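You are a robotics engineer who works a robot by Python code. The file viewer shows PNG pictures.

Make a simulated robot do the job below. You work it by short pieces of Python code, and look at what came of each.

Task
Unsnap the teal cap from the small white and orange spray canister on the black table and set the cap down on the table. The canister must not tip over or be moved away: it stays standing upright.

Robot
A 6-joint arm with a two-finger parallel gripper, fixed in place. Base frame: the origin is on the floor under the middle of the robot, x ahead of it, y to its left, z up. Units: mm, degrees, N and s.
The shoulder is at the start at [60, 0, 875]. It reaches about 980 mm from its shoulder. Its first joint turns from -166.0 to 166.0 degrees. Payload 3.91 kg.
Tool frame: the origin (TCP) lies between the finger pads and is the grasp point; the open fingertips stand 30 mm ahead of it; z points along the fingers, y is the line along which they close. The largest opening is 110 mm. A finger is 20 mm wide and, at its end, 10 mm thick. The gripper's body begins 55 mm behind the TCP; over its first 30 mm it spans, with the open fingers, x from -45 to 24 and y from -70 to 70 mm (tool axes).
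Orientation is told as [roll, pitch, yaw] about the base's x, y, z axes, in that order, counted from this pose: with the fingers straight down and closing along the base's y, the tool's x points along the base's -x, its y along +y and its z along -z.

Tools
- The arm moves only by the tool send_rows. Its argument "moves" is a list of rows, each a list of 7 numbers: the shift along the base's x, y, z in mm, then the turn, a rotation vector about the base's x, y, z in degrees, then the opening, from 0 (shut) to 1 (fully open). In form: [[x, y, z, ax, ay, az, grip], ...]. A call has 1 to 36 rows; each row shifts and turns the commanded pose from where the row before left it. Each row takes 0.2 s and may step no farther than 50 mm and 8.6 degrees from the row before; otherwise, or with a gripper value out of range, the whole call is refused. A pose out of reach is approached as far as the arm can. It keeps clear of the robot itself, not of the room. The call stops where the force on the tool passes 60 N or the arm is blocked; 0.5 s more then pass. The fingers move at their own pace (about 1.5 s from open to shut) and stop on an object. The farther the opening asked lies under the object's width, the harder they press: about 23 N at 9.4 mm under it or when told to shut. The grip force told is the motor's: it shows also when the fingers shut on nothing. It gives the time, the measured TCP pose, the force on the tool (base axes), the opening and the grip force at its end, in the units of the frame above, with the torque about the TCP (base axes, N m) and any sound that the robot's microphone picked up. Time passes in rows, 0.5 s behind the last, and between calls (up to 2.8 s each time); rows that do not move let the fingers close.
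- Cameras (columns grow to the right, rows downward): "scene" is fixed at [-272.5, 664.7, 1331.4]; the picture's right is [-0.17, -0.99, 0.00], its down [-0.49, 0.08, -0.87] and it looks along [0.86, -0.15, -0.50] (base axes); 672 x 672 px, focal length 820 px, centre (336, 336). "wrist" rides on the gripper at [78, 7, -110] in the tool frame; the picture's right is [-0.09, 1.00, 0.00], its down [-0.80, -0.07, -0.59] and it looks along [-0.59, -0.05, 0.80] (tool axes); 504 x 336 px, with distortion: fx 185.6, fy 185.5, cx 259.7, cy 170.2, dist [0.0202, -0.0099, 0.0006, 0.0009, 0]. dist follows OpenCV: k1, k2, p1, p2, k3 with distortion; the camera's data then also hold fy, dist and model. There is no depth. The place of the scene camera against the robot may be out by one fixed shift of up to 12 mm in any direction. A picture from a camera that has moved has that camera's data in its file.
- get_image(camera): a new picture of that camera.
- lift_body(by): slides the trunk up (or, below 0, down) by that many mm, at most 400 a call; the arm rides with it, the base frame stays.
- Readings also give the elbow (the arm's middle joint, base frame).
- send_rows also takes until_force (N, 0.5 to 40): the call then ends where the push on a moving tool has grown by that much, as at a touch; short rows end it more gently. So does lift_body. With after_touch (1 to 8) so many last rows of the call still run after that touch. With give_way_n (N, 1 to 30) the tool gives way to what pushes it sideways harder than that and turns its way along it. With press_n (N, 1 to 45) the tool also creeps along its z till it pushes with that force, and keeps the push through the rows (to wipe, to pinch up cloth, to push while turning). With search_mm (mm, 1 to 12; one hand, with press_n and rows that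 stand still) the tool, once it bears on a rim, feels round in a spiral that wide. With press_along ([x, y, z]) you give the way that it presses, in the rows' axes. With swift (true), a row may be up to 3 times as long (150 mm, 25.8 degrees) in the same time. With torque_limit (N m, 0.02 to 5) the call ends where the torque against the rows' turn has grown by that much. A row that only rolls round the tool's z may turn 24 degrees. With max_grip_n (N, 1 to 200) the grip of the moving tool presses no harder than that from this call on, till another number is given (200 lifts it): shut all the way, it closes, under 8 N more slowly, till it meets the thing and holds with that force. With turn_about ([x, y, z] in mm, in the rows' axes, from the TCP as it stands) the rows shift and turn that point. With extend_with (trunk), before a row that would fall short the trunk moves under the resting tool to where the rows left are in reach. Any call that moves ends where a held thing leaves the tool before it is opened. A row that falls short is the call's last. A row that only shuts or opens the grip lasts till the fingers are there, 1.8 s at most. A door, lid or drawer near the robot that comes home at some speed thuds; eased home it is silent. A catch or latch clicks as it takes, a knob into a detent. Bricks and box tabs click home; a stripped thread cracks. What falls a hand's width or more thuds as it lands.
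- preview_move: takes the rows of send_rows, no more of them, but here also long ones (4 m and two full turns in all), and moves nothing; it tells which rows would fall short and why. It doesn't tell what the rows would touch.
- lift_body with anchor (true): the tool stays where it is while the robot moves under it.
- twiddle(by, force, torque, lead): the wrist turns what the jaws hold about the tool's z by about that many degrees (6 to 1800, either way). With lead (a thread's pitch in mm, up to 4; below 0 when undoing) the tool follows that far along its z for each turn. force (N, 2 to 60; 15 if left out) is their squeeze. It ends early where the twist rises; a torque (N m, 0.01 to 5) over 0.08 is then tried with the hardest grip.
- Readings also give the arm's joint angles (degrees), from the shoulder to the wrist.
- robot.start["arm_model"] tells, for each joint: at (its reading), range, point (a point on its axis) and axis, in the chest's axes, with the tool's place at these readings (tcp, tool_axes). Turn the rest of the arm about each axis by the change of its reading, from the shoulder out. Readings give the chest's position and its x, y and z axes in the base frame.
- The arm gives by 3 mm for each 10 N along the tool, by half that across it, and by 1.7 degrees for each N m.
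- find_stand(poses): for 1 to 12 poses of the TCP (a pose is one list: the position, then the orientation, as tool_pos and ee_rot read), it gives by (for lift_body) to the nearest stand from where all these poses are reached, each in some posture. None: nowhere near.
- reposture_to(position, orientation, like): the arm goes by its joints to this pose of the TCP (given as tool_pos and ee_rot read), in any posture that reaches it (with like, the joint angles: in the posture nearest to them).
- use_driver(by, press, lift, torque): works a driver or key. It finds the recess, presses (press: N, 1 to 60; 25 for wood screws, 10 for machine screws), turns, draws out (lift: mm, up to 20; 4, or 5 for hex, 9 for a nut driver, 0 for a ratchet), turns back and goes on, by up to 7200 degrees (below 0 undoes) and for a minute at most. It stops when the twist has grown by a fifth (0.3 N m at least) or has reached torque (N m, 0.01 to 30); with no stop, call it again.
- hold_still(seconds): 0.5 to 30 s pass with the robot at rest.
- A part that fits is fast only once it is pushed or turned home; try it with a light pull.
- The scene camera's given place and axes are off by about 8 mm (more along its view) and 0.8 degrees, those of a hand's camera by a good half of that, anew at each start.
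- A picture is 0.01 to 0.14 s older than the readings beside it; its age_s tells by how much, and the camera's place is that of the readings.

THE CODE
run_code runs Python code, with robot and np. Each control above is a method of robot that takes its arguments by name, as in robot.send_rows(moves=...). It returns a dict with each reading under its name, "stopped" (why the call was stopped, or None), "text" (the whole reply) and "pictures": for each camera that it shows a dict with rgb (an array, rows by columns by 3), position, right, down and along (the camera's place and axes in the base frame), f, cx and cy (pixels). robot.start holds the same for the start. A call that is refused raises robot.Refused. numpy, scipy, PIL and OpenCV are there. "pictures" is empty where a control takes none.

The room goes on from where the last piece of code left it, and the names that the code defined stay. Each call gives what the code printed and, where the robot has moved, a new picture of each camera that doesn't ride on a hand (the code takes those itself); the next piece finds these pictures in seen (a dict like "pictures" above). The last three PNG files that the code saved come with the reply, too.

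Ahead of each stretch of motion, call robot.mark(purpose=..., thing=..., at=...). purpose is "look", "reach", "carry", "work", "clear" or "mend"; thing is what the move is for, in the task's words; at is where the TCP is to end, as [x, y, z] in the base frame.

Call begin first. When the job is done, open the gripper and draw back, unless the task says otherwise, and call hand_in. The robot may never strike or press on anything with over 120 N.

Request:
begin()

```text
The code runs in /workdir/runs/start0.
t: 0.0
tool_pos: [430.2, 267.7, 1029.2]
ee_rot: [0.0, 0.1, 0.0]
force: [-0.6, -0.2, -0.1]
wrist_torque: [-0.01, -0.02, 0.0]
finger_gap: 110.0
grip_force: 0.0
joint angles: [-35.9, 7.1, 0.0, 93.8, 0.0, 79.0, 35.9]
elbow: [132.1, 50.8, 1267.9]
trunk travel left (down, up): [-300.0, 310.0]
chest position: [1.4, 0.2, 874.5]
chest axes: [[1.0, -0.0001, -0.0001], [0.0001, 1.0, -0.0001], [0.0001, 0.0001, 1.0]]
at 0 s; pictures: scene
```

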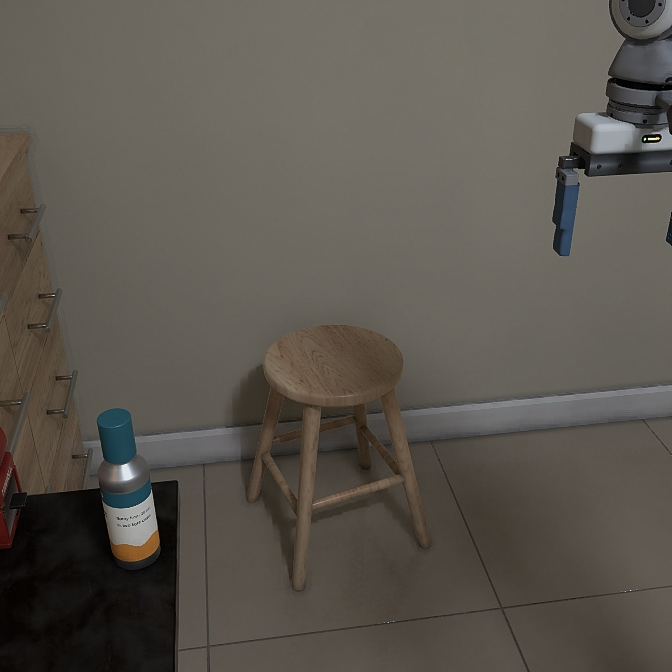

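```python
import numpy as np, json
from PIL import Image
print({k:(v if k!='pictures' else None) for k,v in robot.start.items()})
s=robot.get_image(camera='scene'); w=robot.get_image(camera='wrist')
for r in (s,w):
    for k,p in r['pictures'].items():
        print(k,{a:b for a,b in p.items() if a!='rgb'})
S0=s['pictures']['scene']; W0=w['pictures']['wrist']
Image.fromarray(S0['rgb']).crop((0,370,260,672)).resize((1040,1208),Image.LANCZOS).save('s_crop.png')
Image.fromarray(W0['rgb']).resize((1008,672),Image.LANCZOS).save('w.png')
```

```text
{'stopped': None, 'text': 't: 0.0\ntool_pos: [430.2, 267.7, 1029.2]\nee_rot: [0.0, 0.1, 0.0]\nforce: [-0.6, -0.2, -0.1]\nwrist_torque: [-0.01, -0.02, 0.0]\nfinger_gap: 110.0\ngrip_force: 0.0\njoint angles: [-35.9, 7.1, 0.0, 93.8, 0.0, 79.0, 35.9]\nelbow: [132.1, 50.8, 1267.9]\ntrunk travel left (down, up): [-300.0, 310.0]\nchest position: [1.4, 0.2, 874.5]\nchest axes: [[1.0, -0.0001, -0.0001], [0.0001, 1.0, -0.0001], [0.0001, 0.0001, 1.0]]', 't': 0.0, 'tool_pos': [430.2, 267.7, 1029.2], 'ee_rot': [0.0, 0.1, 0.0], 'force': [-0.6, -0.2, -0.1], 'wrist_torque': [-0.01, -0.02, 0.0], 'finger_gap': 110.0, 'grip_force': 0.0, 'joint angles': [-35.9, 7.1, 0.0, 93.8, 0.0, 79.0, 35.9], 'elbow': [132.1, 50.8, 1267.9], 'trunk travel left (down, up)': [-300.0, 310.0], 'chest position': [1.4, 0.2, 874.5], 'chest axes': [[1.0, -0.0001, -0.0001], [0.0001, 1.0, -0.0001], [0.0001, 0.0001, 1.0]], 'pictures': None, 'arm_model': {'at': [-35.91, 7.15, 0.0, 93.84, 0.0, 79.01, 35.91], 'range': [[-164.0, 164.0], [-84.0, 118.0], [0.0, 0.0], [2.0, 147.0], [-164.0, 164.0], [-115.0, 115.0], [-172.0, 172.0]], 'point': [[59.9, 0.0, -159.8], [59.9, 0.0, 0.2], [72.0, 8.7, 119.2], [130.6, 51.1, 392.4], [230.6, 123.5, 406.9], [430.6, 268.4, 358.9], [430.6, 268.4, 288.9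]], 'axis': [[0.0001, 0.0001, -1.0], [-0.5865, 0.8099, 0.0], [0.0, 0.0, 0.0], [-0.5865, 0.8099, 0.0], [0.7951, 0.5758, -0.1906], [-0.5865, 0.8099, 0.0], [0.0001, 0.0001, -1.0]], 'slides': [False, False, False, False, False, False, False], 'tcp': [430.6, 268.4, 153.9], 'tool_axes': [[-1.0, 0.0, -0.0001], [0.0, 1.0, 0.0001], [0.0001, 0.0001, -1.0]]}}
scene {'position': array([-272.5,  664.7, 1331.4]), 'right': array([-0.1676, -0.9859,  0.    ]), 'down': array([-0.4903,  0.0833, -0.8676]), 'along': array([ 0.8553, -0.1454, -0.4973]), 'f': 820.1, 'cx': 336.0, 'cy': 336.0, 'age_s': 0.031}
wrist {'position': array([ 353.5,  275.2, 1141. ]), 'right': array([ 0.0888,  0.996 , -0.001 ]), 'down': array([ 0.8006, -0.0708,  0.595 ]), 'along': array([ 0.5926, -0.0536, -0.8037]), 'f': 185.6, 'cx': 259.7, 'cy': 170.2, 'fy': 185.5, 'dist': array([ 0.0202, -0.0099,  0.0006,  0.0009,  0.    ]), 'model': 'radial', 'age_s': 0.034}
at 0 s; pictures: s_crop.png, w.png
```

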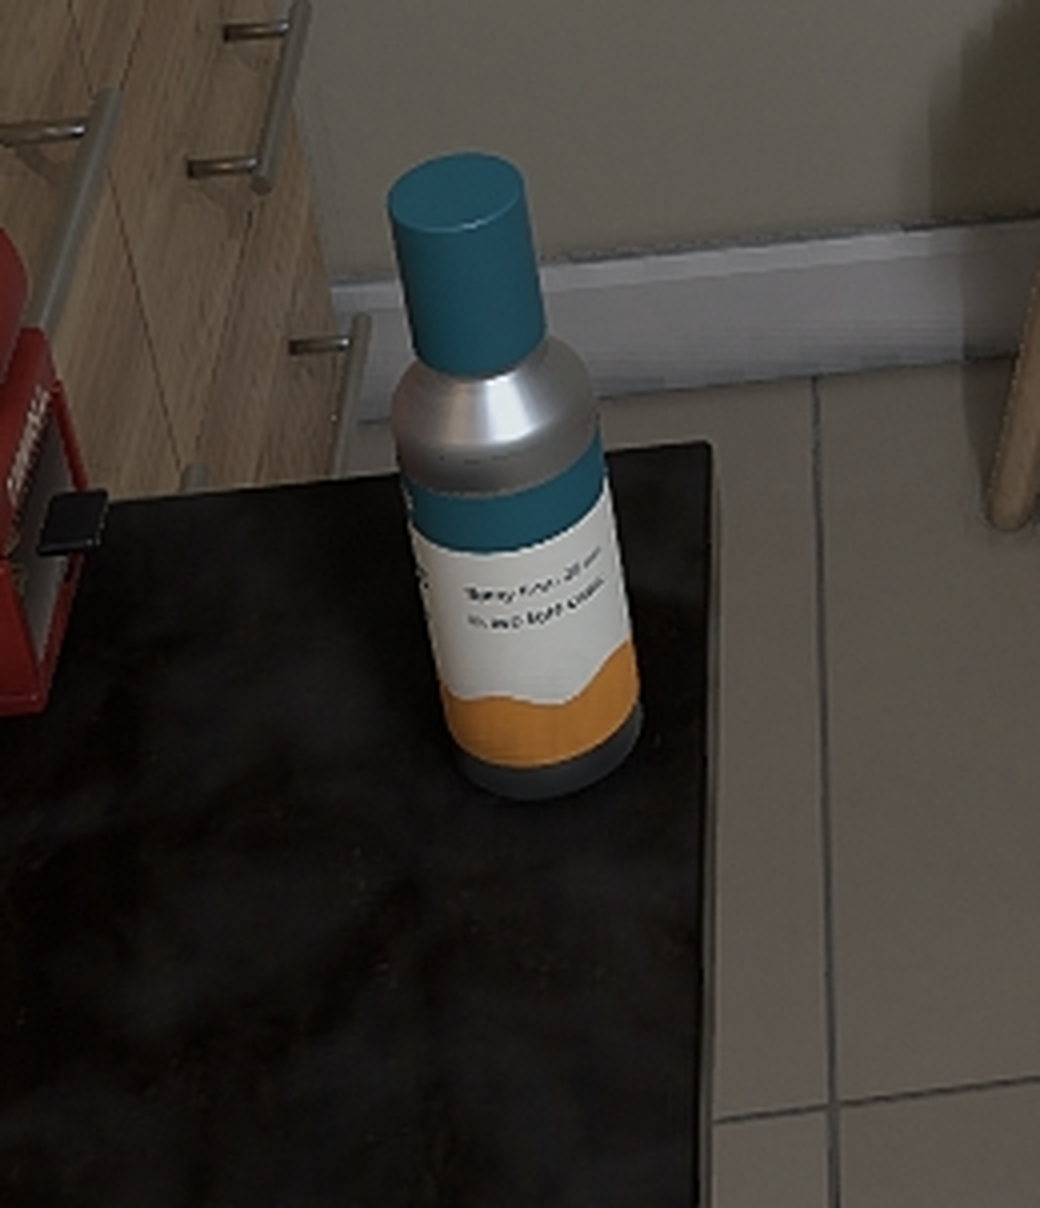

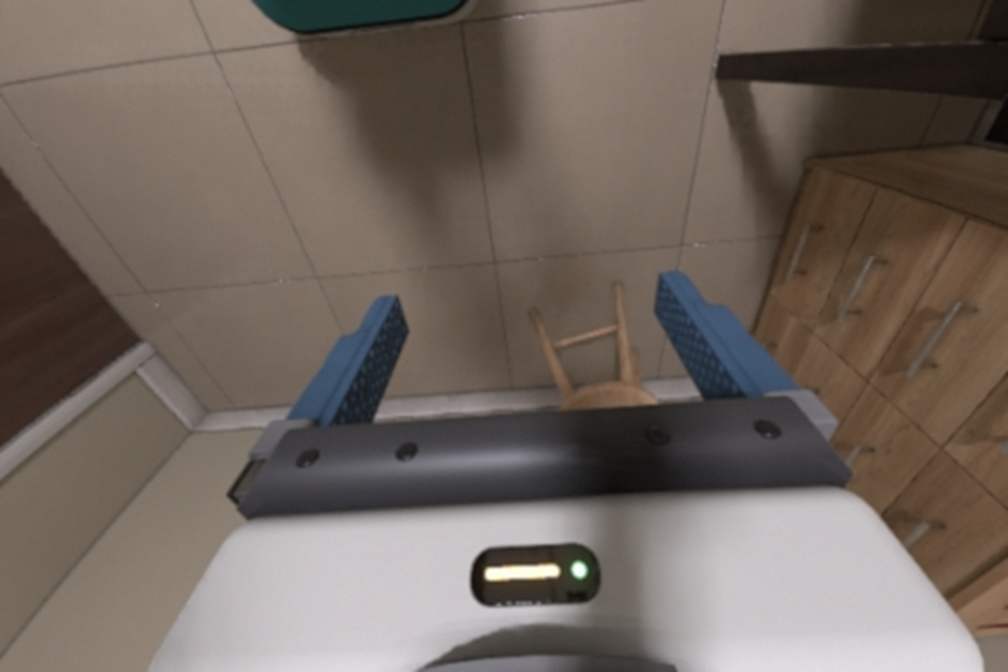

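```python
import cv2
def ray(P,u,v):
    if 'dist' in P:
        K=np.array([[P['f'],0,P['cx']],[0,P['fy'],P['cy']],[0,0,1.]])
        x,y=cv2.undistortPoints(np.array([[[u,v]]],float),K,np.array(P['dist']))[0,0]
    else:
        x,y=(u-P['cx'])/P['f'],(v-P['cy'])/P['f']
    d=x*np.array(P['right'])+y*np.array(P['down'])+np.array(P['along'])
    return np.array(P['position'],float),d/np.linalg.norm(d)
def atz(P,u,v,z):
    o,d=ray(P,u,v); return o+d*(z-o[2])/d[2]
def proj(P,X):
    X=np.atleast_2d(X)-P['position']
    c=np.stack([X@P['right'],X@P['down'],X@P['along']],1)
    if 'dist' in P:
        K=np.array([[P['f'],0,P['cx']],[0,P['fy'],P['cy']],[0,0,1.]])
        return cv2.projectPoints(c,np.zeros(3),np.zeros(3),K,np.array(P['dist']))[0][:,0]
    return np.stack([P['cx']+P['f']*c[:,0]/c[:,2],P['cy']+P['f']*c[:,1]/c[:,2]],1)
print('leg floor',atz(W0,359,27,0),atz(W0,359,39,0))
for z in (600,650,700,750,800,850,900):
    print(z,'corner',atz(S0,177.5,480.5,z).round(),'edge',atz(S0,175,671,z).round(),'far edge',atz(S0,28,495,z).round(),'can base',atz(S0,137,553,z).round())
print('stool legs',[atz(S0,*p,0).round() for p in [(299,588),(425,546),(252,500),(366,467)]])
print([atz(W0,*p,0).round() for p in [(267,155),(309,143)]])
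print('cabinet',atz(W0,404,80,0))
im=np.clip((S0['rgb']/255.)**0.55*255,0,255).astype(np.uint8)
Image.fromarray(im).resize((1344,1344),Image.LANCZOS).save('s_b.png')
im=np.clip((W0['rgb']/255.)**0.7*255,0,255).astype(np.uint8)
Image.fromarray(im).crop((330,0,504,130)).resize((1044,780),Image.LANCZOS).save('w_b.png')
```

```text
leg floor [378.23340522 753.00773061   0.        ] [426.81443572 763.87713193   0.        ]
600 corner [629. 732. 600.] edge [318. 735. 600.] far edge [632. 930. 600.] can base [499. 781. 600.]
650 corner [567. 727. 650.] edge [278. 730. 650.] far edge [570. 911. 650.] can base [446. 773. 650.]
700 corner [506. 723. 700.] edge [237. 726. 700.] far edge [508. 893. 700.] can base [393. 765. 700.]
750 corner [444. 718. 750.] edge [197. 721. 750.] far edge [447. 875. 750.] can base [340. 757. 750.]
800 corner [382. 714. 800.] edge [157. 716. 800.] far edge [385. 857. 800.] can base [288. 749. 800.]
850 corner [321. 709. 850.] edge [116. 711. 850.] far edge [323. 839. 850.] can base [235. 741. 850.]
900 corner [259. 704. 900.] edge [ 76. 706. 900.] far edge [261. 821. 900.] can base [182. 733. 900.]
stool legs [array([969., 533.,   0.]), array([1044.,  237.,    0.]), array([1265.,  610.,    0.]), array([1341.,  313.,    0.])]
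[array([1064.,  264.,    0.]), array([992., 558.,   0.])]
cabinet [ 641.40072279 1055.29772883    0.        ]
at 0 s; pictures: s_b.png, w_b.png
```

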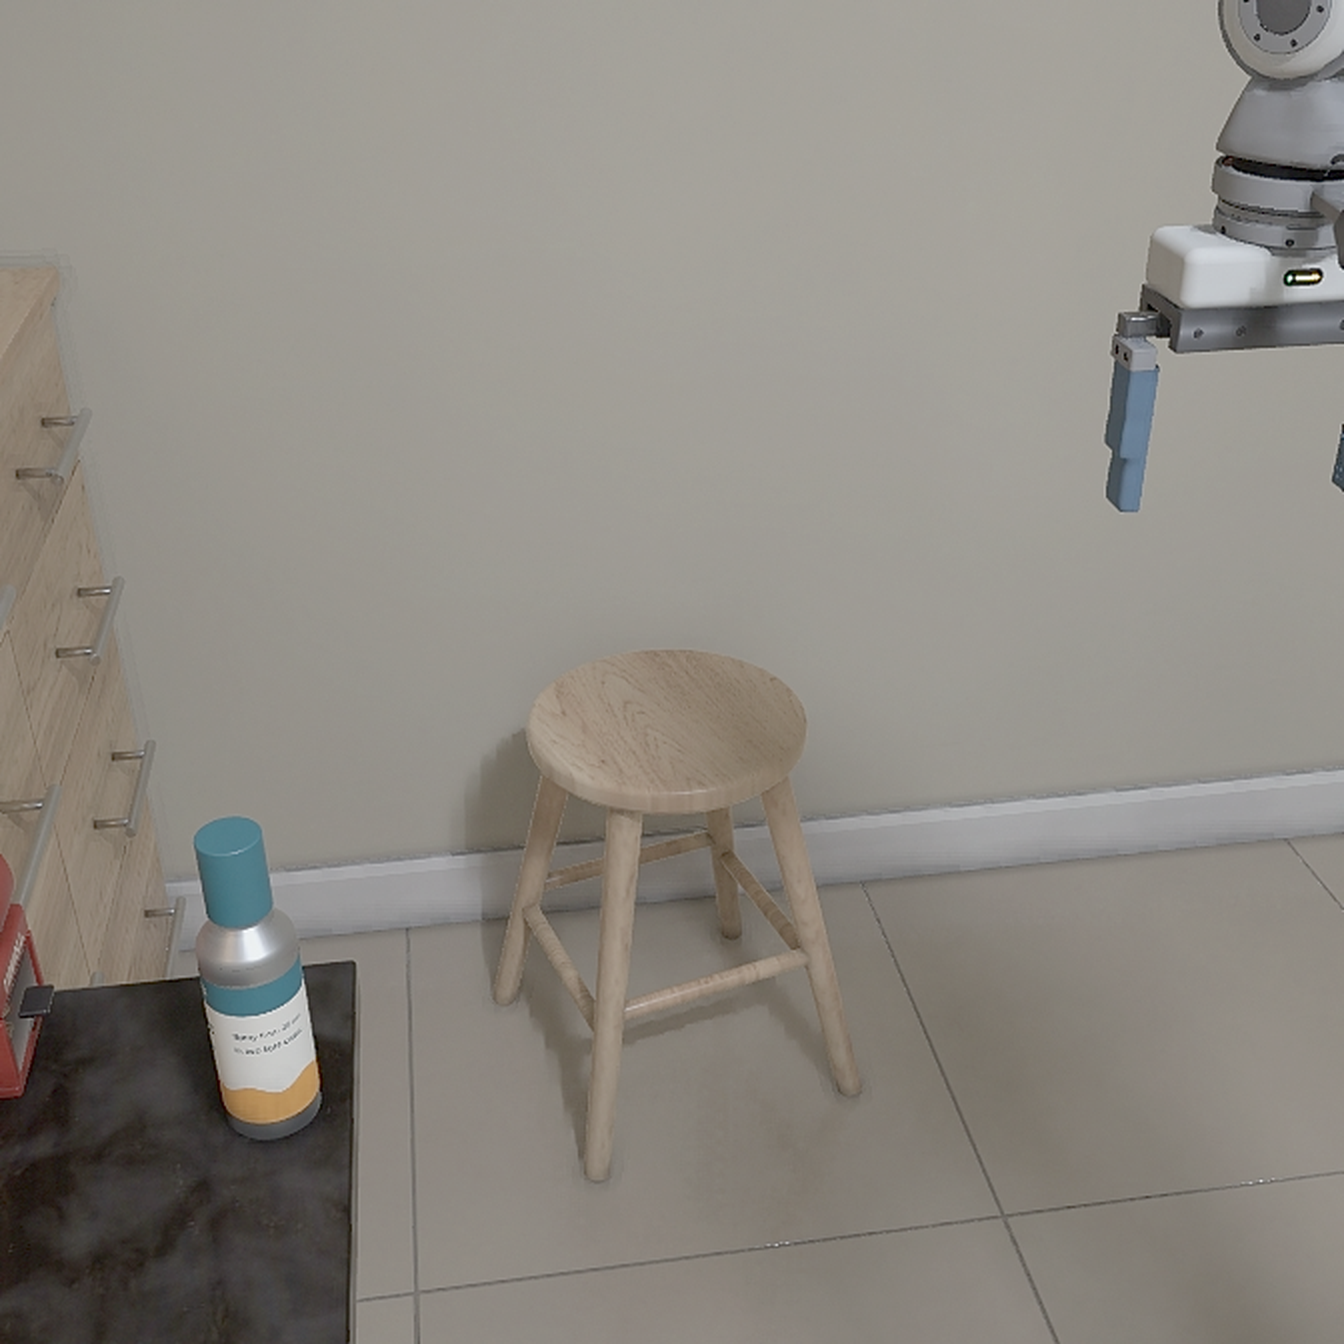

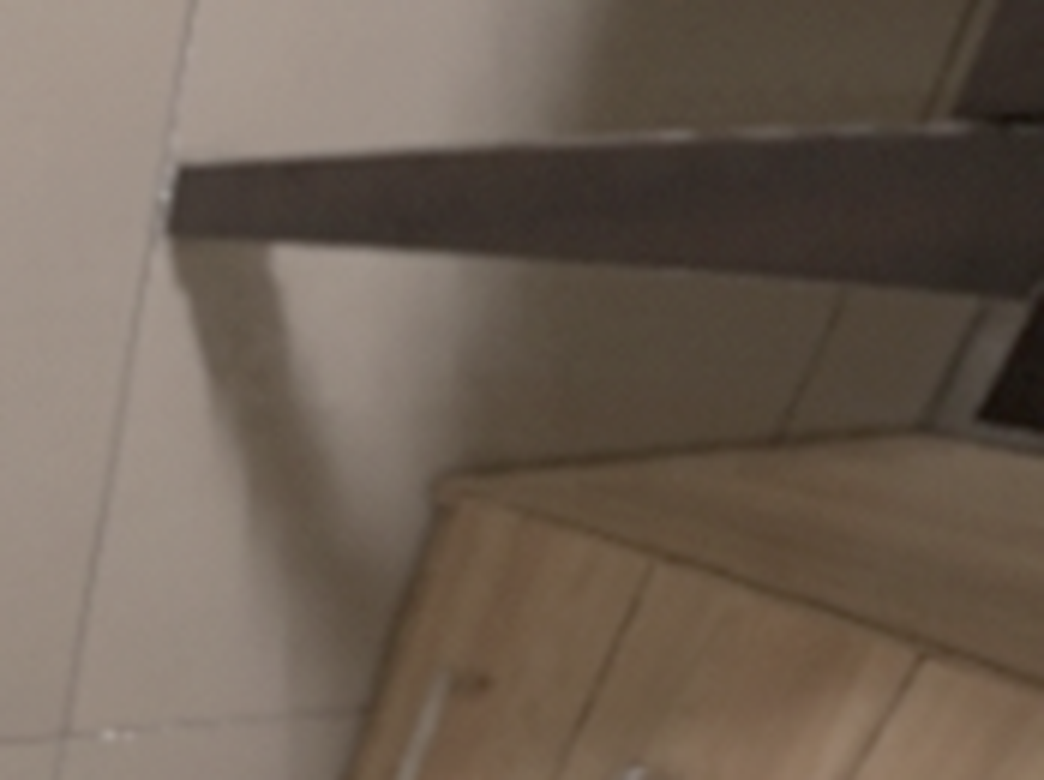

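```python
def tri(rs):
    A=np.zeros((3,3));b=np.zeros(3)
    for o,d in rs:
        M=np.eye(3)-np.outer(d,d);A+=M;b+=M@o
    X=np.linalg.solve(A,b)
    return X,[np.linalg.norm(np.cross(X-o,d)) for o,d in rs]
print(tri([ray(S0,177.5,480.5),ray(W0,493,70)]))
for z in (720,740,750,760,780):
    B=atz(S0,137,552,z)
    # cap top
    o,d=ray(S0,114,418)
    t=((B-o)[:2]@d[:2])/(d[:2]@d[:2]); T=o+d*t
    dep=(T-o)@S0['along']
    print(z,B.round(),T.round(),'capD',34*dep/820/1.035, 'canD', 51*((B+[0,0,100]-o)@S0['along'])/820/1.035)
print(robot.find_stand(poses=[[340,757,900,0,0,0],[340,757,900,0,0,66],[300,757,780,0,0,66],[340,757,1000,0,0,66]]))
```

```text
(array([452.77840642, 717.38235426, 739.50508067]), [np.float64(3.086533896293192), np.float64(3.0865338962932576)])
720 [373. 762. 720.] [373. 763. 889.] capD 30.37864220131007 canD 47.630347465075715
740 [352. 759. 740.] [352. 760. 903.] capD 29.3849018610644 canD 45.97451763471925
750 [342. 757. 750.] [342. 758. 910.] capD 28.88803169094157 canD 45.14660271954099
760 [331. 756. 760.] [331. 757. 917.] capD 28.39116152081874 canD 44.31868780436276
780 [310. 753. 780.] [310. 753. 932.] capD 27.397421180573065 canD 42.66285797400627
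{'stopped': None, 'text': 'by: None', 'by': None, 'pictures': {}}
at 0 s; pictures: scene
```

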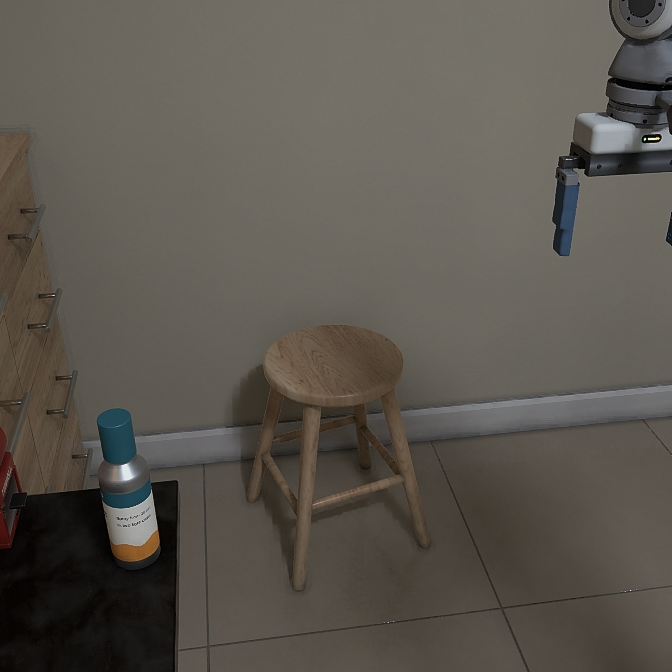

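```python
from scipy.spatial.transform import Rotation as Rot
R0=np.diag([-1.,1,-1])
def Rof(e): return Rot.from_euler('xyz',e,degrees=True)
def axes(e): return Rof(e).as_matrix()@R0
cmd_p=np.array([430.2,267.7,1029.2]); cmd_R=Rof([0,0.1,0]); cmd_g=1.0
def plan(p1,R1,g1,n,p0=None,Ra=None,g0=None,ease=True):
    p0=cmd_p if p0 is None else p0; Ra=cmd_R if Ra is None else Ra; g0=cmd_g if g0 is None else g0
    t=np.linspace(0,1,n+1); s=(0.5*(1-np.cos(np.pi*t))*0.7+0.3*t) if ease else t
    rv=(R1*Ra.inv()).as_rotvec(degrees=True); dp=np.array(p1)-p0
    return [[*(dp*(s[i+1]-s[i])),*(rv*(s[i+1]-s[i])),float(np.clip(g0+(g1-g0)*s[i+1],0,1))] for i in range(n)]
E=[0,-38,69]; A=axes(E); print(A.round(3))
capc=np.array([350,759,886.])
G=capc-15*A[:,2]; PRE=G-110*A[:,2]
print(G,PRE)
rows=plan(PRE,Rof(E),0.6,14)
print(np.abs(np.array(rows)).max(0))
print(robot.preview_move(moves=rows+[[*(G-PRE),0,0,0,.6],[0,0,70,0,0,0,.6],[-115,15,0,0,0,8,.6],[0,0,-195,0,0,0,.6]])['text'])
print(robot.find_stand(poses=[[*G,*E],[*(G+[0,0,70]),*E],[*PRE,*E],[235,765,775,0,-38,77]])['text'])
```

```text
[[-0.282 -0.934  0.221]
 [-0.736  0.358  0.575]
 [-0.616  0.    -0.788]]
[346.69049989 750.37845746 897.8201613 ] [322.42083243 687.15381216 984.5013442 ]
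[10.70364595 41.65633489  4.43906366  2.27400019  3.30869081  6.58550133
  0.98791848]
every row is in reach
by: 200.0
at 0 s; pictures: scene
```

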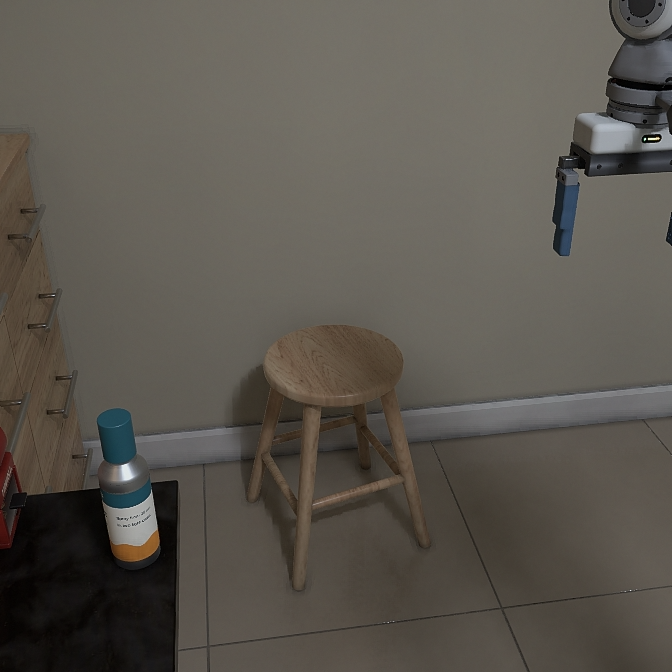

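```python
def send(rows,**k):
    global cmd_p,cmd_R,cmd_g
    r=robot.send_rows(moves=[[float(x) for x in w] for w in rows],**k)
    if r['stopped'] is None:
        for w in rows:
            cmd_p=cmd_p+np.array(w[:3]); cmd_R=Rot.from_rotvec(w[3:6],degrees=True)*cmd_R
    else:
        cmd_p=np.array(r['tool_pos']); cmd_R=Rof(r['ee_rot'])
    cmd_g=rows[-1][6]
    print(r['text']); return r
robot.mark(purpose='reach',thing='teal cap',at=[float(x) for x in PRE])
r1=send(rows)
W1=robot.get_image(camera='wrist')['pictures']['wrist']
S1=robot.get_image(camera='scene')['pictures']['scene']
def br(P,g=0.7): return Image.fromarray(np.clip((P['rgb']/255.)**g*255,0,255).astype(np.uint8))
br(W1).resize((1512,1008),Image.LANCZOS).save('w1.png')
```

```text
t: 3.4
tool_pos: [323.0, 689.4, 984.2]
ee_rot: [0.2, -37.9, 68.8]
force: [-0.9, -0.1, 0.5]
wrist_torque: [0.02, 0.01, 0.03]
finger_gap: 66.1
grip_force: 0.1
joint angles: [-69.1, 31.8, 0.0, 71.6, 0.0, 38.7, 0.3]
elbow: [144.4, 228.1, 1193.2]
joints allow a turn about the tool's z of: [170.0, -170.0]
trunk travel left (down, up): [-300.0, 310.0]
chest position: [1.3, 0.1, 874.6]
chest axes: [[1.0, -0.0001, 0.0], [0.0001, 1.0, 0.0001], [0.0, -0.0001, 1.0]]
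at 3 s; pictures: scene, w1.png
```

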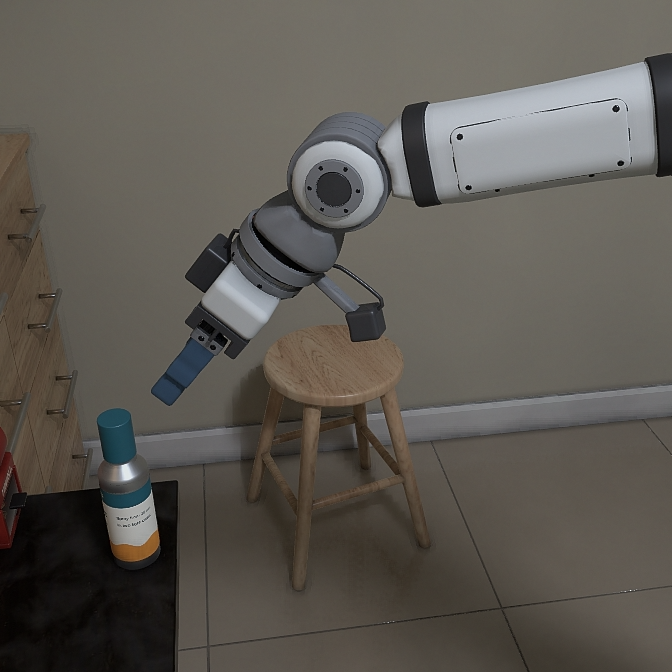

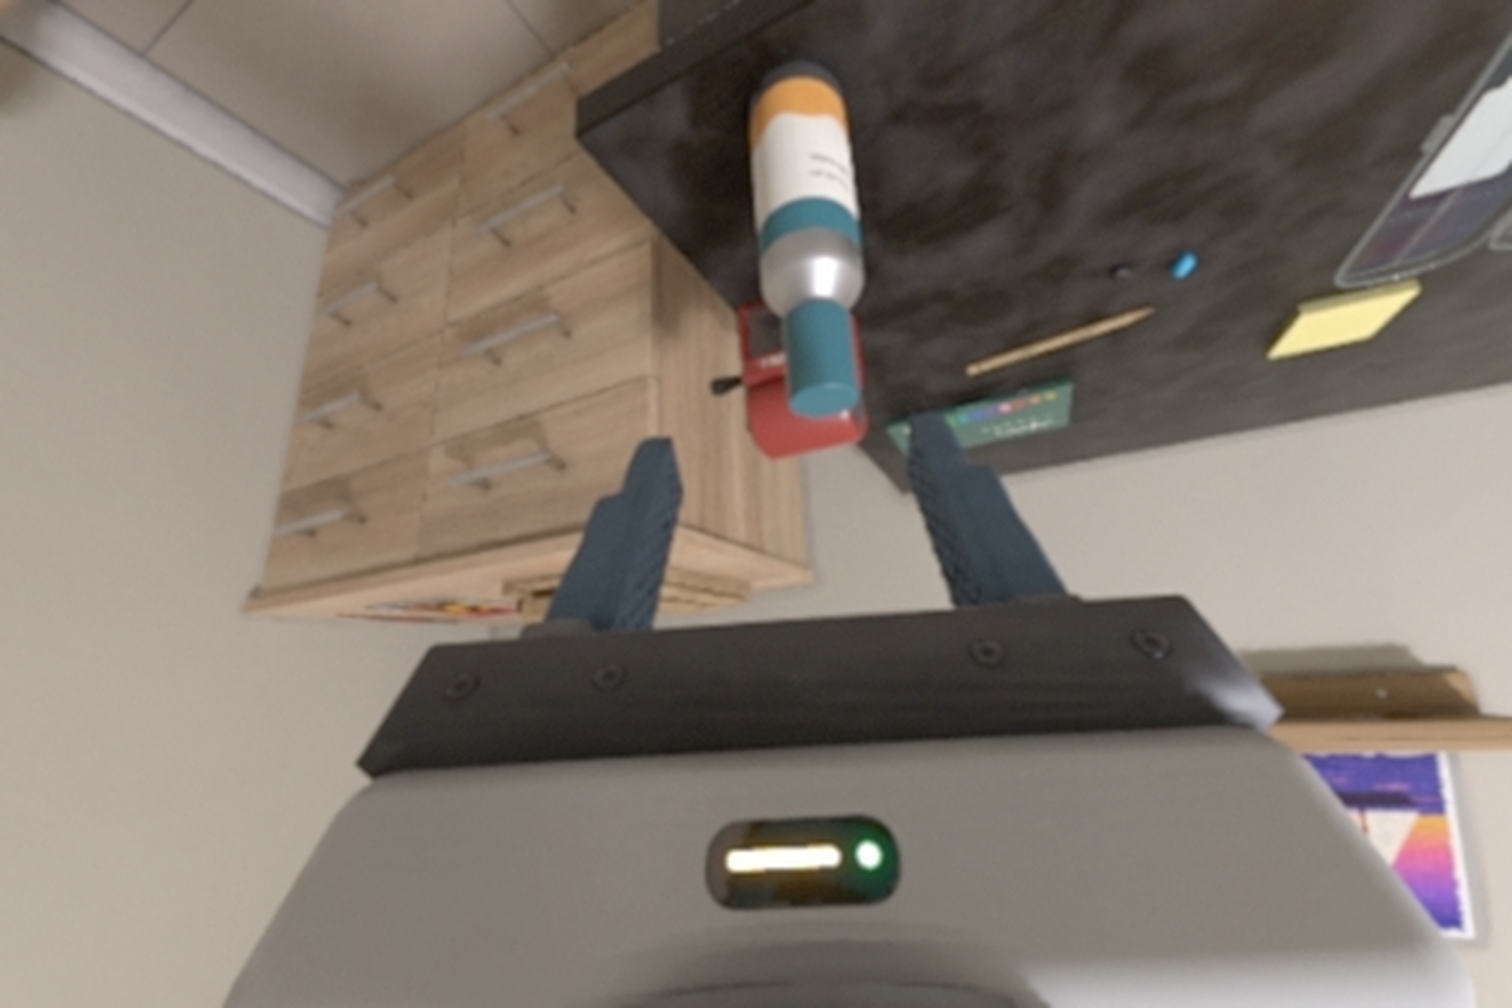

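```python
from PIL import ImageDraw
def toolpts(r,pts): return np.array(r['tool_pos'])+np.array(pts,float)@axes(r['ee_rot']).T
def crop(P,box,k,pts=None,g=0.7):
    im=br(P,g).crop(box).resize(((box[2]-box[0])*k,(box[3]-box[1])*k),Image.BICUBIC)
    d=ImageDraw.Draw(im)
    if pts is not None:
        for u,v in proj(P,pts):
            x,y=(u+.5-box[0])*k,(v+.5-box[1])*k
            d.ellipse((x-2,y-2,x+2,y+2),fill=(255,0,0))
    return im
h=r1['finger_gap']/2
tips=toolpts(r1,[[sx*10,sy*(h+t),30] for sx in(-1,1) for sy in(-1,1) for t in (0,10)])
print(proj(W1,tips).round(1)); print(proj(S1,tips).round(1))
crop(W1,(190,10,340,180),7,tips).save('a.png')
crop(S1,(85,330,235,580),5,tips).save('b.png')
print(tri([ray(S1,114,418),ray(W1,274.2,132)]))
print(tri([ray(S1,177.5,480.5),ray(W1,192,44.5)]))
```

```text
[[226.3 159.2]
 [215.4 160. ]
 [300.2 153.8]
 [311.7 152.9]
 [221.6 139.3]
 [209.9 140.2]
 [301.2 132.9]
 [313.6 131.9]]
[[172.6 345. ]
 [176.7 339.5]
 [142.5 385.4]
 [137.5 392.1]
 [190.9 358.9]
 [194.8 353.2]
 [162.5 400.2]
 [157.8 407.1]]
(array([333.34345203, 757.60652069, 919.53466104]), [np.float64(3.0906646876030175), np.float64(3.090664687602894)])
(array([433.68624315, 720.94255677, 765.71804596]), [np.float64(6.822323617060889), np.float64(6.8223236170611985)])
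at 3 s; pictures: a.png, b.png
```

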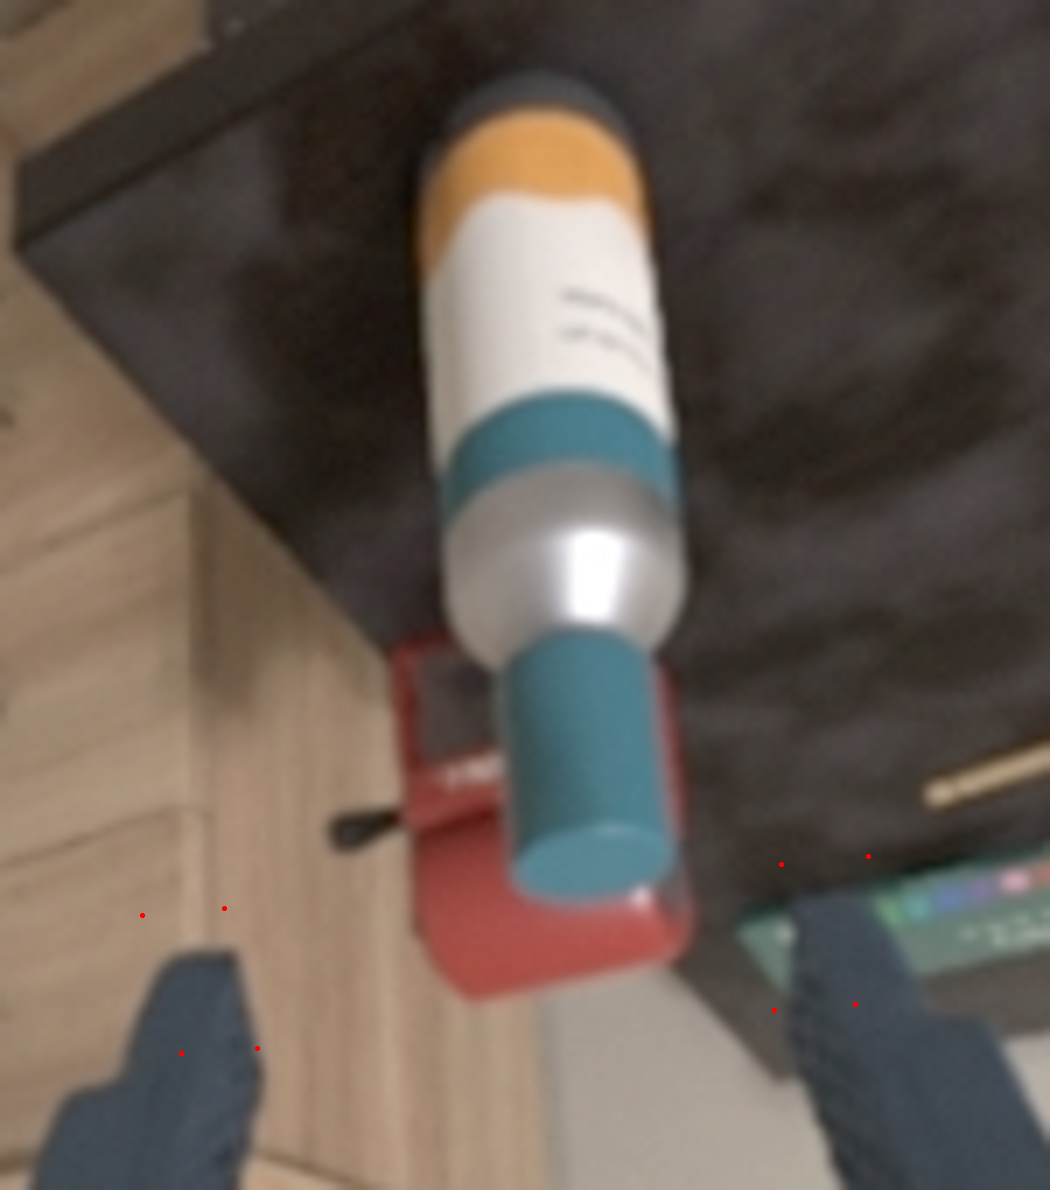

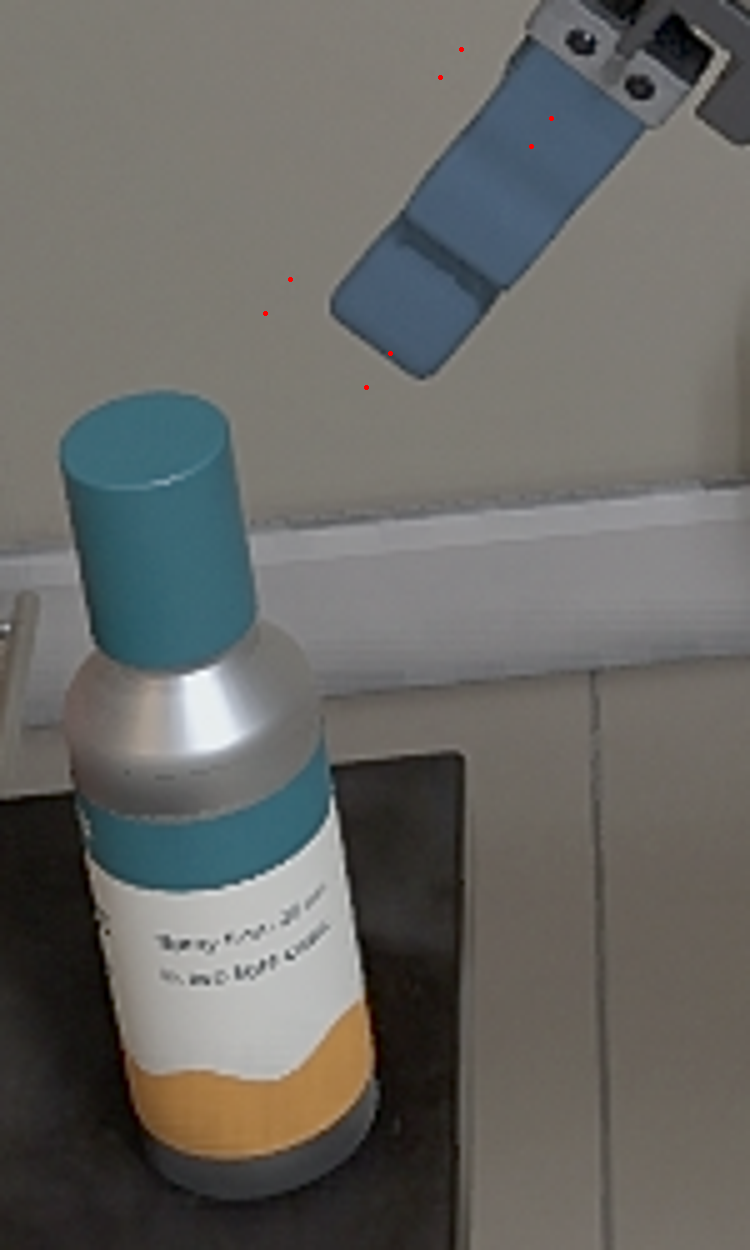

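```python
r0=robot.start
tips0=toolpts(r0,[[sx*10,sy*(55+t),30] for sx in(-1,1) for sy in(-1,1) for t in (0,10)])
print(proj(S0,tips0).round(1)); print(proj(W0,tips0).round(1))
def gridcrop(P,box,k,pts=None,g=0.7,step=10):
    im=crop(P,box,k,pts,g); d=ImageDraw.Draw(im)
    for u in range((box[0]//step+1)*step,box[2],step):
        x=(u+.5-box[0])*k; d.line((x,0,x,8),fill=(255,255,0)); d.text((x+2,8),str(u),fill=(255,255,0))
    for v in range((box[1]//step+1)*step,box[3],step):
        y=(v+.5-box[1])*k; d.line((0,y,8,y),fill=(255,255,0)); d.text((10,y-4),str(v),fill=(255,255,0))
    return im
gridcrop(S0,(535,150,672,270),8,tips0).save('a.png')
gridcrop(W0,(140,110,400,200),6,tips0).save('b.png')
gridcrop(W1,(90,0,260,210),6,None).save('c.png')
```

```text
[[654.3 239.6]
 [663.3 238.9]
 [552.6 246.8]
 [543.1 247.5]
 [664.2 247.3]
 [673.5 246.6]
 [560.6 254.8]
 [551.  255.5]]
[[199.8 158.6]
 [189.  159.4]
 [322.8 149.2]
 [334.5 148.3]
 [193.1 138.7]
 [181.5 139.6]
 [325.6 127.8]
 [338.3 126.8]]
at 3 s; pictures: a.png, b.png, c.png
```

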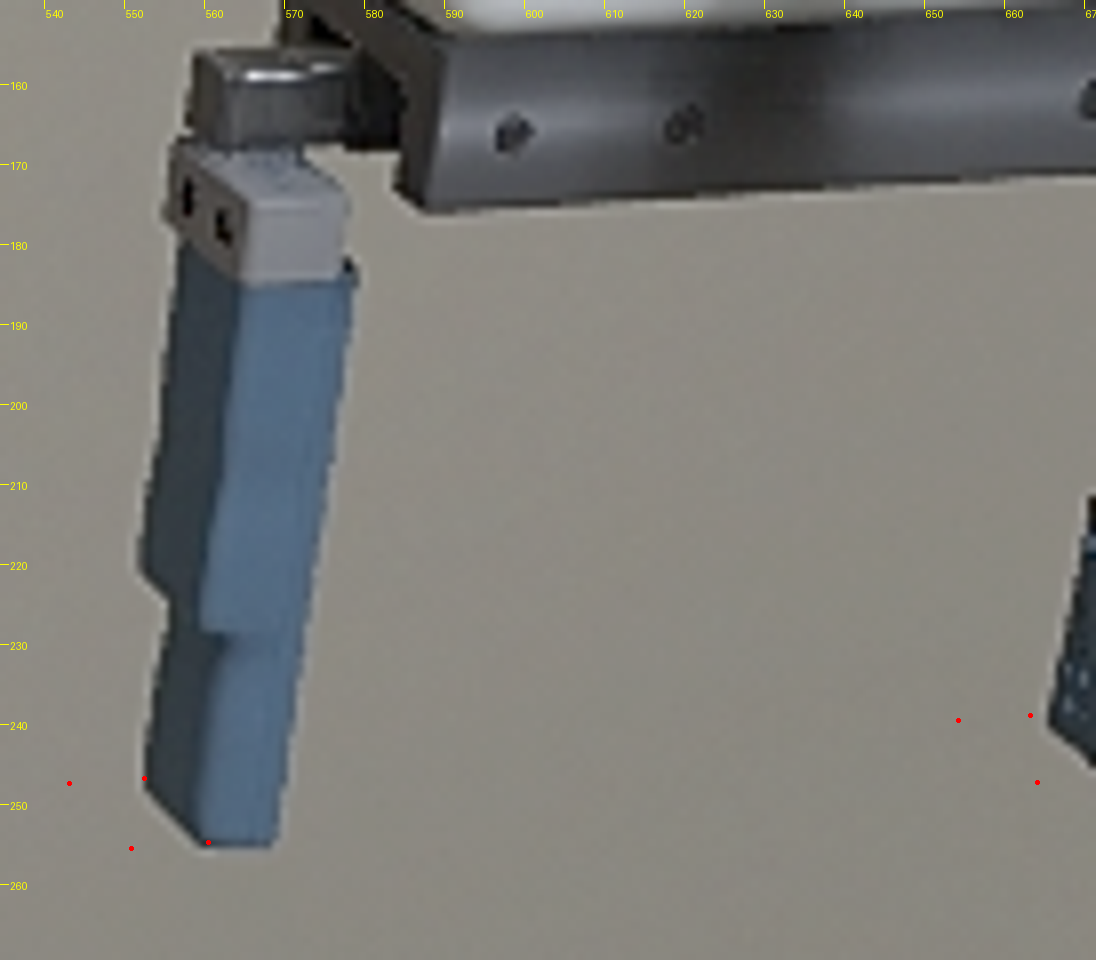

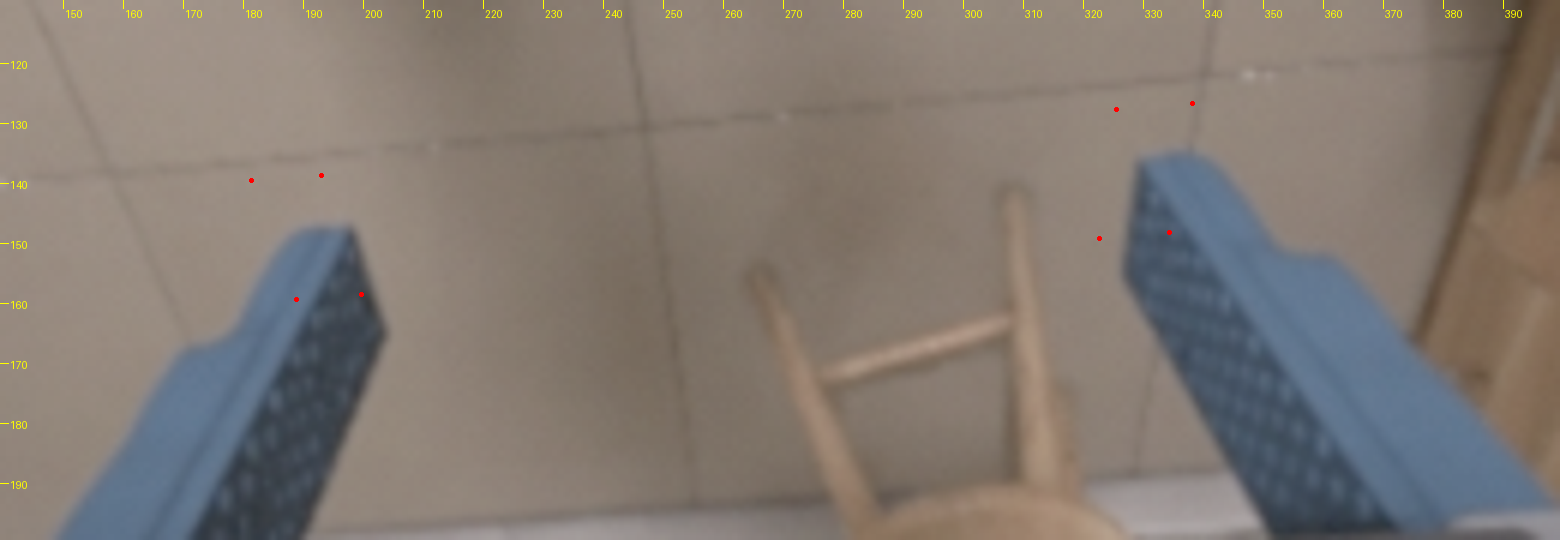

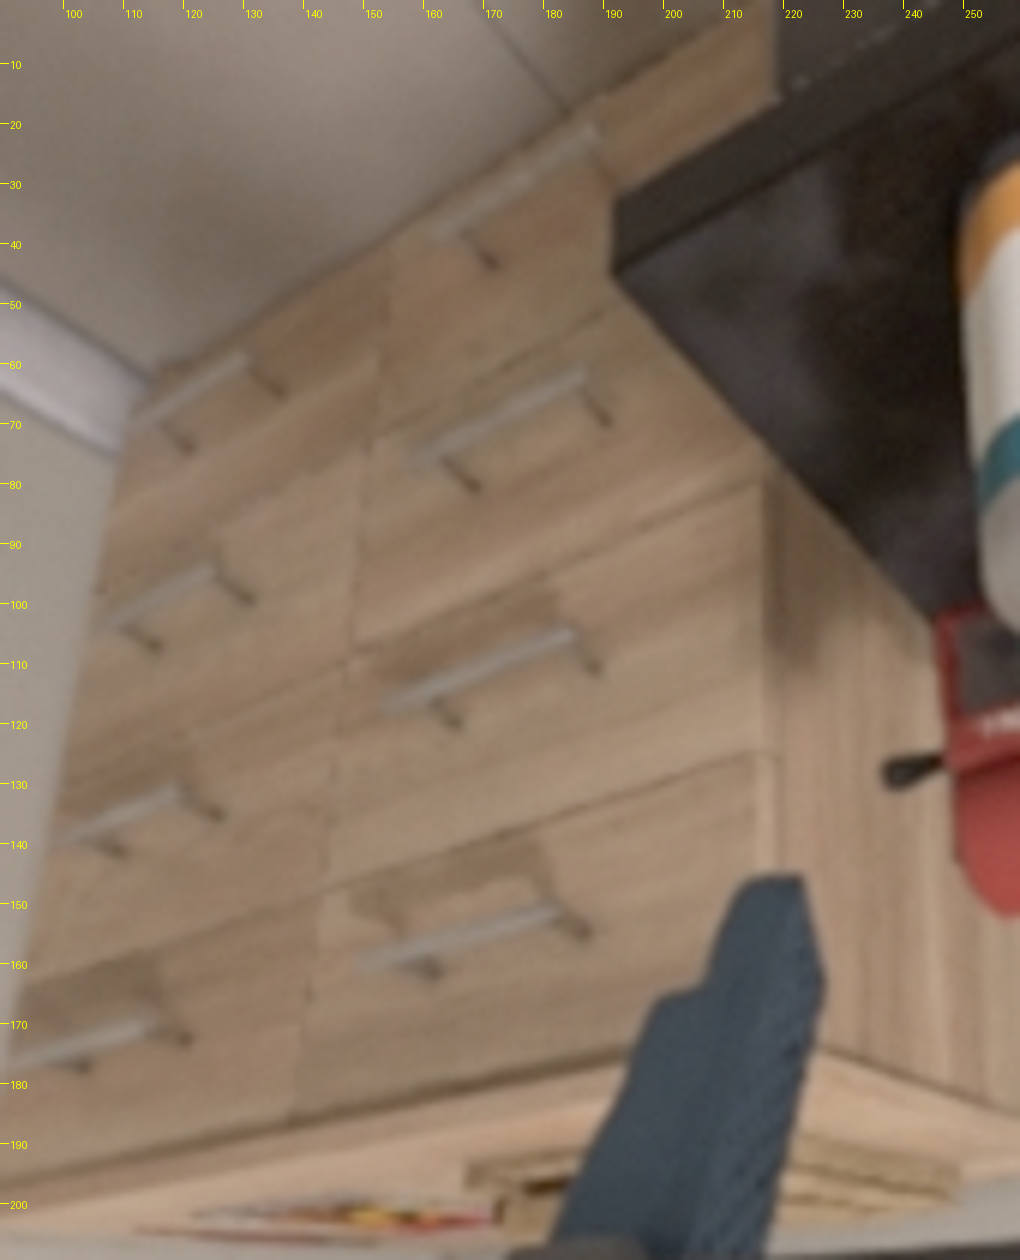

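```python
from scipy.optimize import least_squares
def adj(P,d,r=None):
    Q=dict(P)
    M=np.stack([P['right'],P['down'],P['along']],1)
    U,_,Vt=np.linalg.svd(M); M=U@Vt
    Q['position']=np.array(P['position'])+M@d[:3]
    M2=M@Rot.from_rotvec(d[3:6],degrees=True).as_matrix()
    Q['right'],Q['down'],Q['along']=M2.T
    return Q
views={'S':S1,'W0':W0,'W1':W1}; reads={'0':r0,'1':r1}
# fingertips: (view, reading, sx, sy, thickness flag, u, v)
ft=[('W0','0',1,-1,0,198.2,147.2),('W0','0',-1,-1,0,203.7,165),('W0','0',1,1,0,329.3,136.2),('W0','0',-1,1,0,326.8,155.2),
    ('W1','1',1,-1,0,223.3,145.3),('W1','1',-1,-1,0,227,163),('W1','1',1,1,0,303.1,138.1),('W1','1',-1,1,0,302.1,156.6),
    ('S','0',-1,1,1,552.6,247.8),('S','0',1,1,1,559.5,255.4),('S','0',1,1,0,568.6,255.2),('S','0',-1,-1,0,665.4,240),
    ('S','1',-1,1,1,150.5,390.5),('S','1',1,1,1,168.9,405.5)]
def s2(u,v): return (u/2-.5,v/2-.5)
pts={'t1':({'S':s2(1003,1216),'W0':(247.2,130.5)},0),'t2':({'S':s2(416,1293),'W0':(340.3,122)},0),
 't3':({'S':s2(408,928),'W0':(329,189)},0),'t4':({'S':s2(862,882),'W0':(255,193.5)},0),
 'h1':({'S':s2(42,423),'W1':(104,177.5)},None),'h2':({'S':s2(17,473),'W1':(121,173)},None),
 'h3':({'S':s2(78,592),'W1':(110,141.5)},None),'h4':({'S':s2(57,652),'W1':(126.5,135.5)},None),
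 'h5':({'S':s2(112,756),'W1':(116,107.5)},None),'h6':({'S':s2(95,824),'W1':(131.5,100)},None),
 'h7':({'S':s2(146,913),'W1':(121.3,74.5)},None),
 'corner':({'S':(177.3,480),'W1':(191.6,44.8),'W0':(492.5,69.5)},None),
 'captop':({'S':(113.7,417.5),'W1':(274.1,132.6)},None)}
names=list(pts)
X0=np.array([tri([ray(views[v],*uv) for v,uv in pts[n][0].items()])[0] for n in names])
def cams(x): return {k:adj(P,x[:6] if k=='S' else x[6:12]) for k,P in views.items()}
def res(x,verbose=False):
    C=cams(x); hw,th,tz=x[12:15]; out=[x[:3]/9,x[3:6]/0.7,x[6:9]/3.5,x[9:12]/0.45,[(hw-9.3)/1,(th-9)/1,(tz-30)/1]]
    for v,k,sx,sy,t,u,w in ft:
        r=reads[k]; e=proj(C[v],toolpts(r,[[sx*hw,sy*(r['finger_gap']/2+t*th),tz]]))[0]-(u,w); out.append(e/0.8)
        if verbose: print(v,k,sx,sy,e.round(1))
    for i,n in enumerate(names):
        X=x[15+3*i:18+3*i]
        for v,uv in pts[n][0].items():
            e=proj(C[v],X)[0]-uv; out.append(e/0.7)
            if verbose: print(n,v,e.round(1),X.round(1))
        if pts[n][1] is not None: out.append([(X[2]-pts[n][1])/2])
    return np.concatenate(out)
x0=np.r_[np.zeros(12),9.3,9,30,X0.ravel()]
sol=least_squares(res,x0,loss='soft_l1'); res(sol.x,True); print(sol.x[:15].round(2))
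C=cams(sol.x)
cov=np.linalg.inv(sol.jac.T@sol.jac); print(np.sqrt(np.diag(cov))[-6:])
```

```text
W0 0 1 -1 [-0.6 -1.3]
W0 0 -1 -1 [-0.2 -1.3]
W0 0 1 1 [-2.3 -2.3]
W0 0 -1 1 [-2.2 -2.1]
W1 1 1 -1 [2.3 0.8]
W1 1 -1 -1 [2.7 1.1]
W1 1 1 1 [0.2 1. ]
W1 1 -1 1 [0.4 1.3]
S 0 -1 1 [ 0.1 -0. ]
S 0 1 1 [ 0.3 -0. ]
S 0 1 1 [ 0.6 -0.5]
S 0 -1 -1 [-1.5  0.1]
S 1 -1 1 [-0.1  0.4]
S 1 1 1 [-0.  -0.8]
t1 S [-0.2  0.1] [8.365e+02 1.506e+02 2.000e-01]
t1 W0 [-0.8  0.1] [8.365e+02 1.506e+02 2.000e-01]
t2 S [-0.1 -0.1] [ 8.350e+02  7.514e+02 -1.000e-01]
t2 W0 [-0.4 -0.6] [ 8.350e+02  7.514e+02 -1.000e-01]
t3 S [-0.  -0.2] [ 1.4038e+03  7.5050e+02 -1.0000e-01]
t3 W0 [-0.1 -0.5] [ 1.4038e+03  7.5050e+02 -1.0000e-01]
t4 S [0.2 0.1] [1404.4  152.7   -0. ]
t4 W0 [1.  0.7] [1404.4  152.7   -0. ]
h1 S [ 0.  -0.1] [1299.6 1041.9  746.9]
h1 W1 [ 0.2 -0.3] [1299.6 1041.9  746.9]
h2 S [-0.  0.] [1166.3 1040.5  750.8]
h2 W1 [-0.  0.] [1166.3 1040.5  750.8]
h3 S [-0.   0.1] [1308.8 1043.8  556.8]
h3 W1 [-0.1  0.1] [1308.8 1043.8  556.8]
h4 S [-0.   0.1] [1169.  1040.9  563.5]
h4 W1 [-0.1  0.2] [1169.  1040.9  563.5]
h5 S [0. 0.] [1310.3 1044.6  353.2]
h5 W1 [-0.  0.] [1310.3 1044.6  353.2]
h6 S [-0.  -0.1] [1173.6 1042.2  358.3]
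h6 W1 [ 0.  -0.1] [1173.6 1042.2  358.3]
h7 S [0.  0.1] [1316.3 1044.8  129.7]
h7 W1 [-0.   0.1] [1316.3 1044.8  129.7]
corner S [0.1 0.5] [448.9 731.3 741.6]
corner W1 [-0.3 -0.3] [448.9 731.3 741.6]
corner W0 [5.3 2.3] [448.9 731.3 741.6]
captop S [0.  0.1] [339.9 769.1 910.3]
captop W1 [-0.1  0.2] [339.9 769.1 910.3]
[ 2.24 -6.45 -7.82 -0.53 -0.82 -0.27 -3.94 -1.38 -3.05  1.    0.36  0.73
  9.29  9.77 29.69]
[2.64741836 2.00065229 4.15346296 1.11461415 1.30553883 1.61324328]
at 3 s; pictures: none, as the robot has not moved
```

```python
for r,W in ((r0,W0),(r1,W1)):
    Ax=axes(r['ee_rot'])
    print(((W['position']-np.array(r['tool_pos']))@Ax).round(2),(W['right']@Ax).round(4),(W['down']@Ax).round(4),(W['along']@Ax).round(4))
for i in range(3):
    g=robot.get_image(camera='wrist'); print({k:v for k,v in g.items() if k not in('pictures',)}, g['pictures']['wrist']['position'], g['pictures']['wrist']['along'])
print(cmd_p,cmd_R.as_euler('xyz',degrees=True))
```

```text
[  76.9     7.5  -111.67] [-8.88e-02  9.96e-01  8.00e-04] [-0.7996 -0.0708 -0.5964] [-0.594  -0.0536  0.8027]
[  78.67    5.67 -110.39] [-0.0887  0.9961  0.0039] [-0.8006 -0.0691 -0.5952] [-0.5927 -0.0559  0.8035]
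{'stopped': None, 'text': 'taken', 'taken': ''} [ 271.1  570.2 1023. ] [ 0.3972  0.8771 -0.2701]
{'stopped': None, 'text': 'taken', 'taken': ''} [ 271.1  570.2 1023. ] [ 0.3972  0.8771 -0.2701]
{'stopped': None, 'text': 'taken', 'taken': ''} [ 271.1  570.2 1023. ] [ 0.3972  0.8771 -0.2701]
[322.42083243 687.15381216 984.5013442 ] [-3.18055468e-14 -3.80000000e+01  6.90000000e+01]
at 3 s; pictures: none, as the robot has not moved
```

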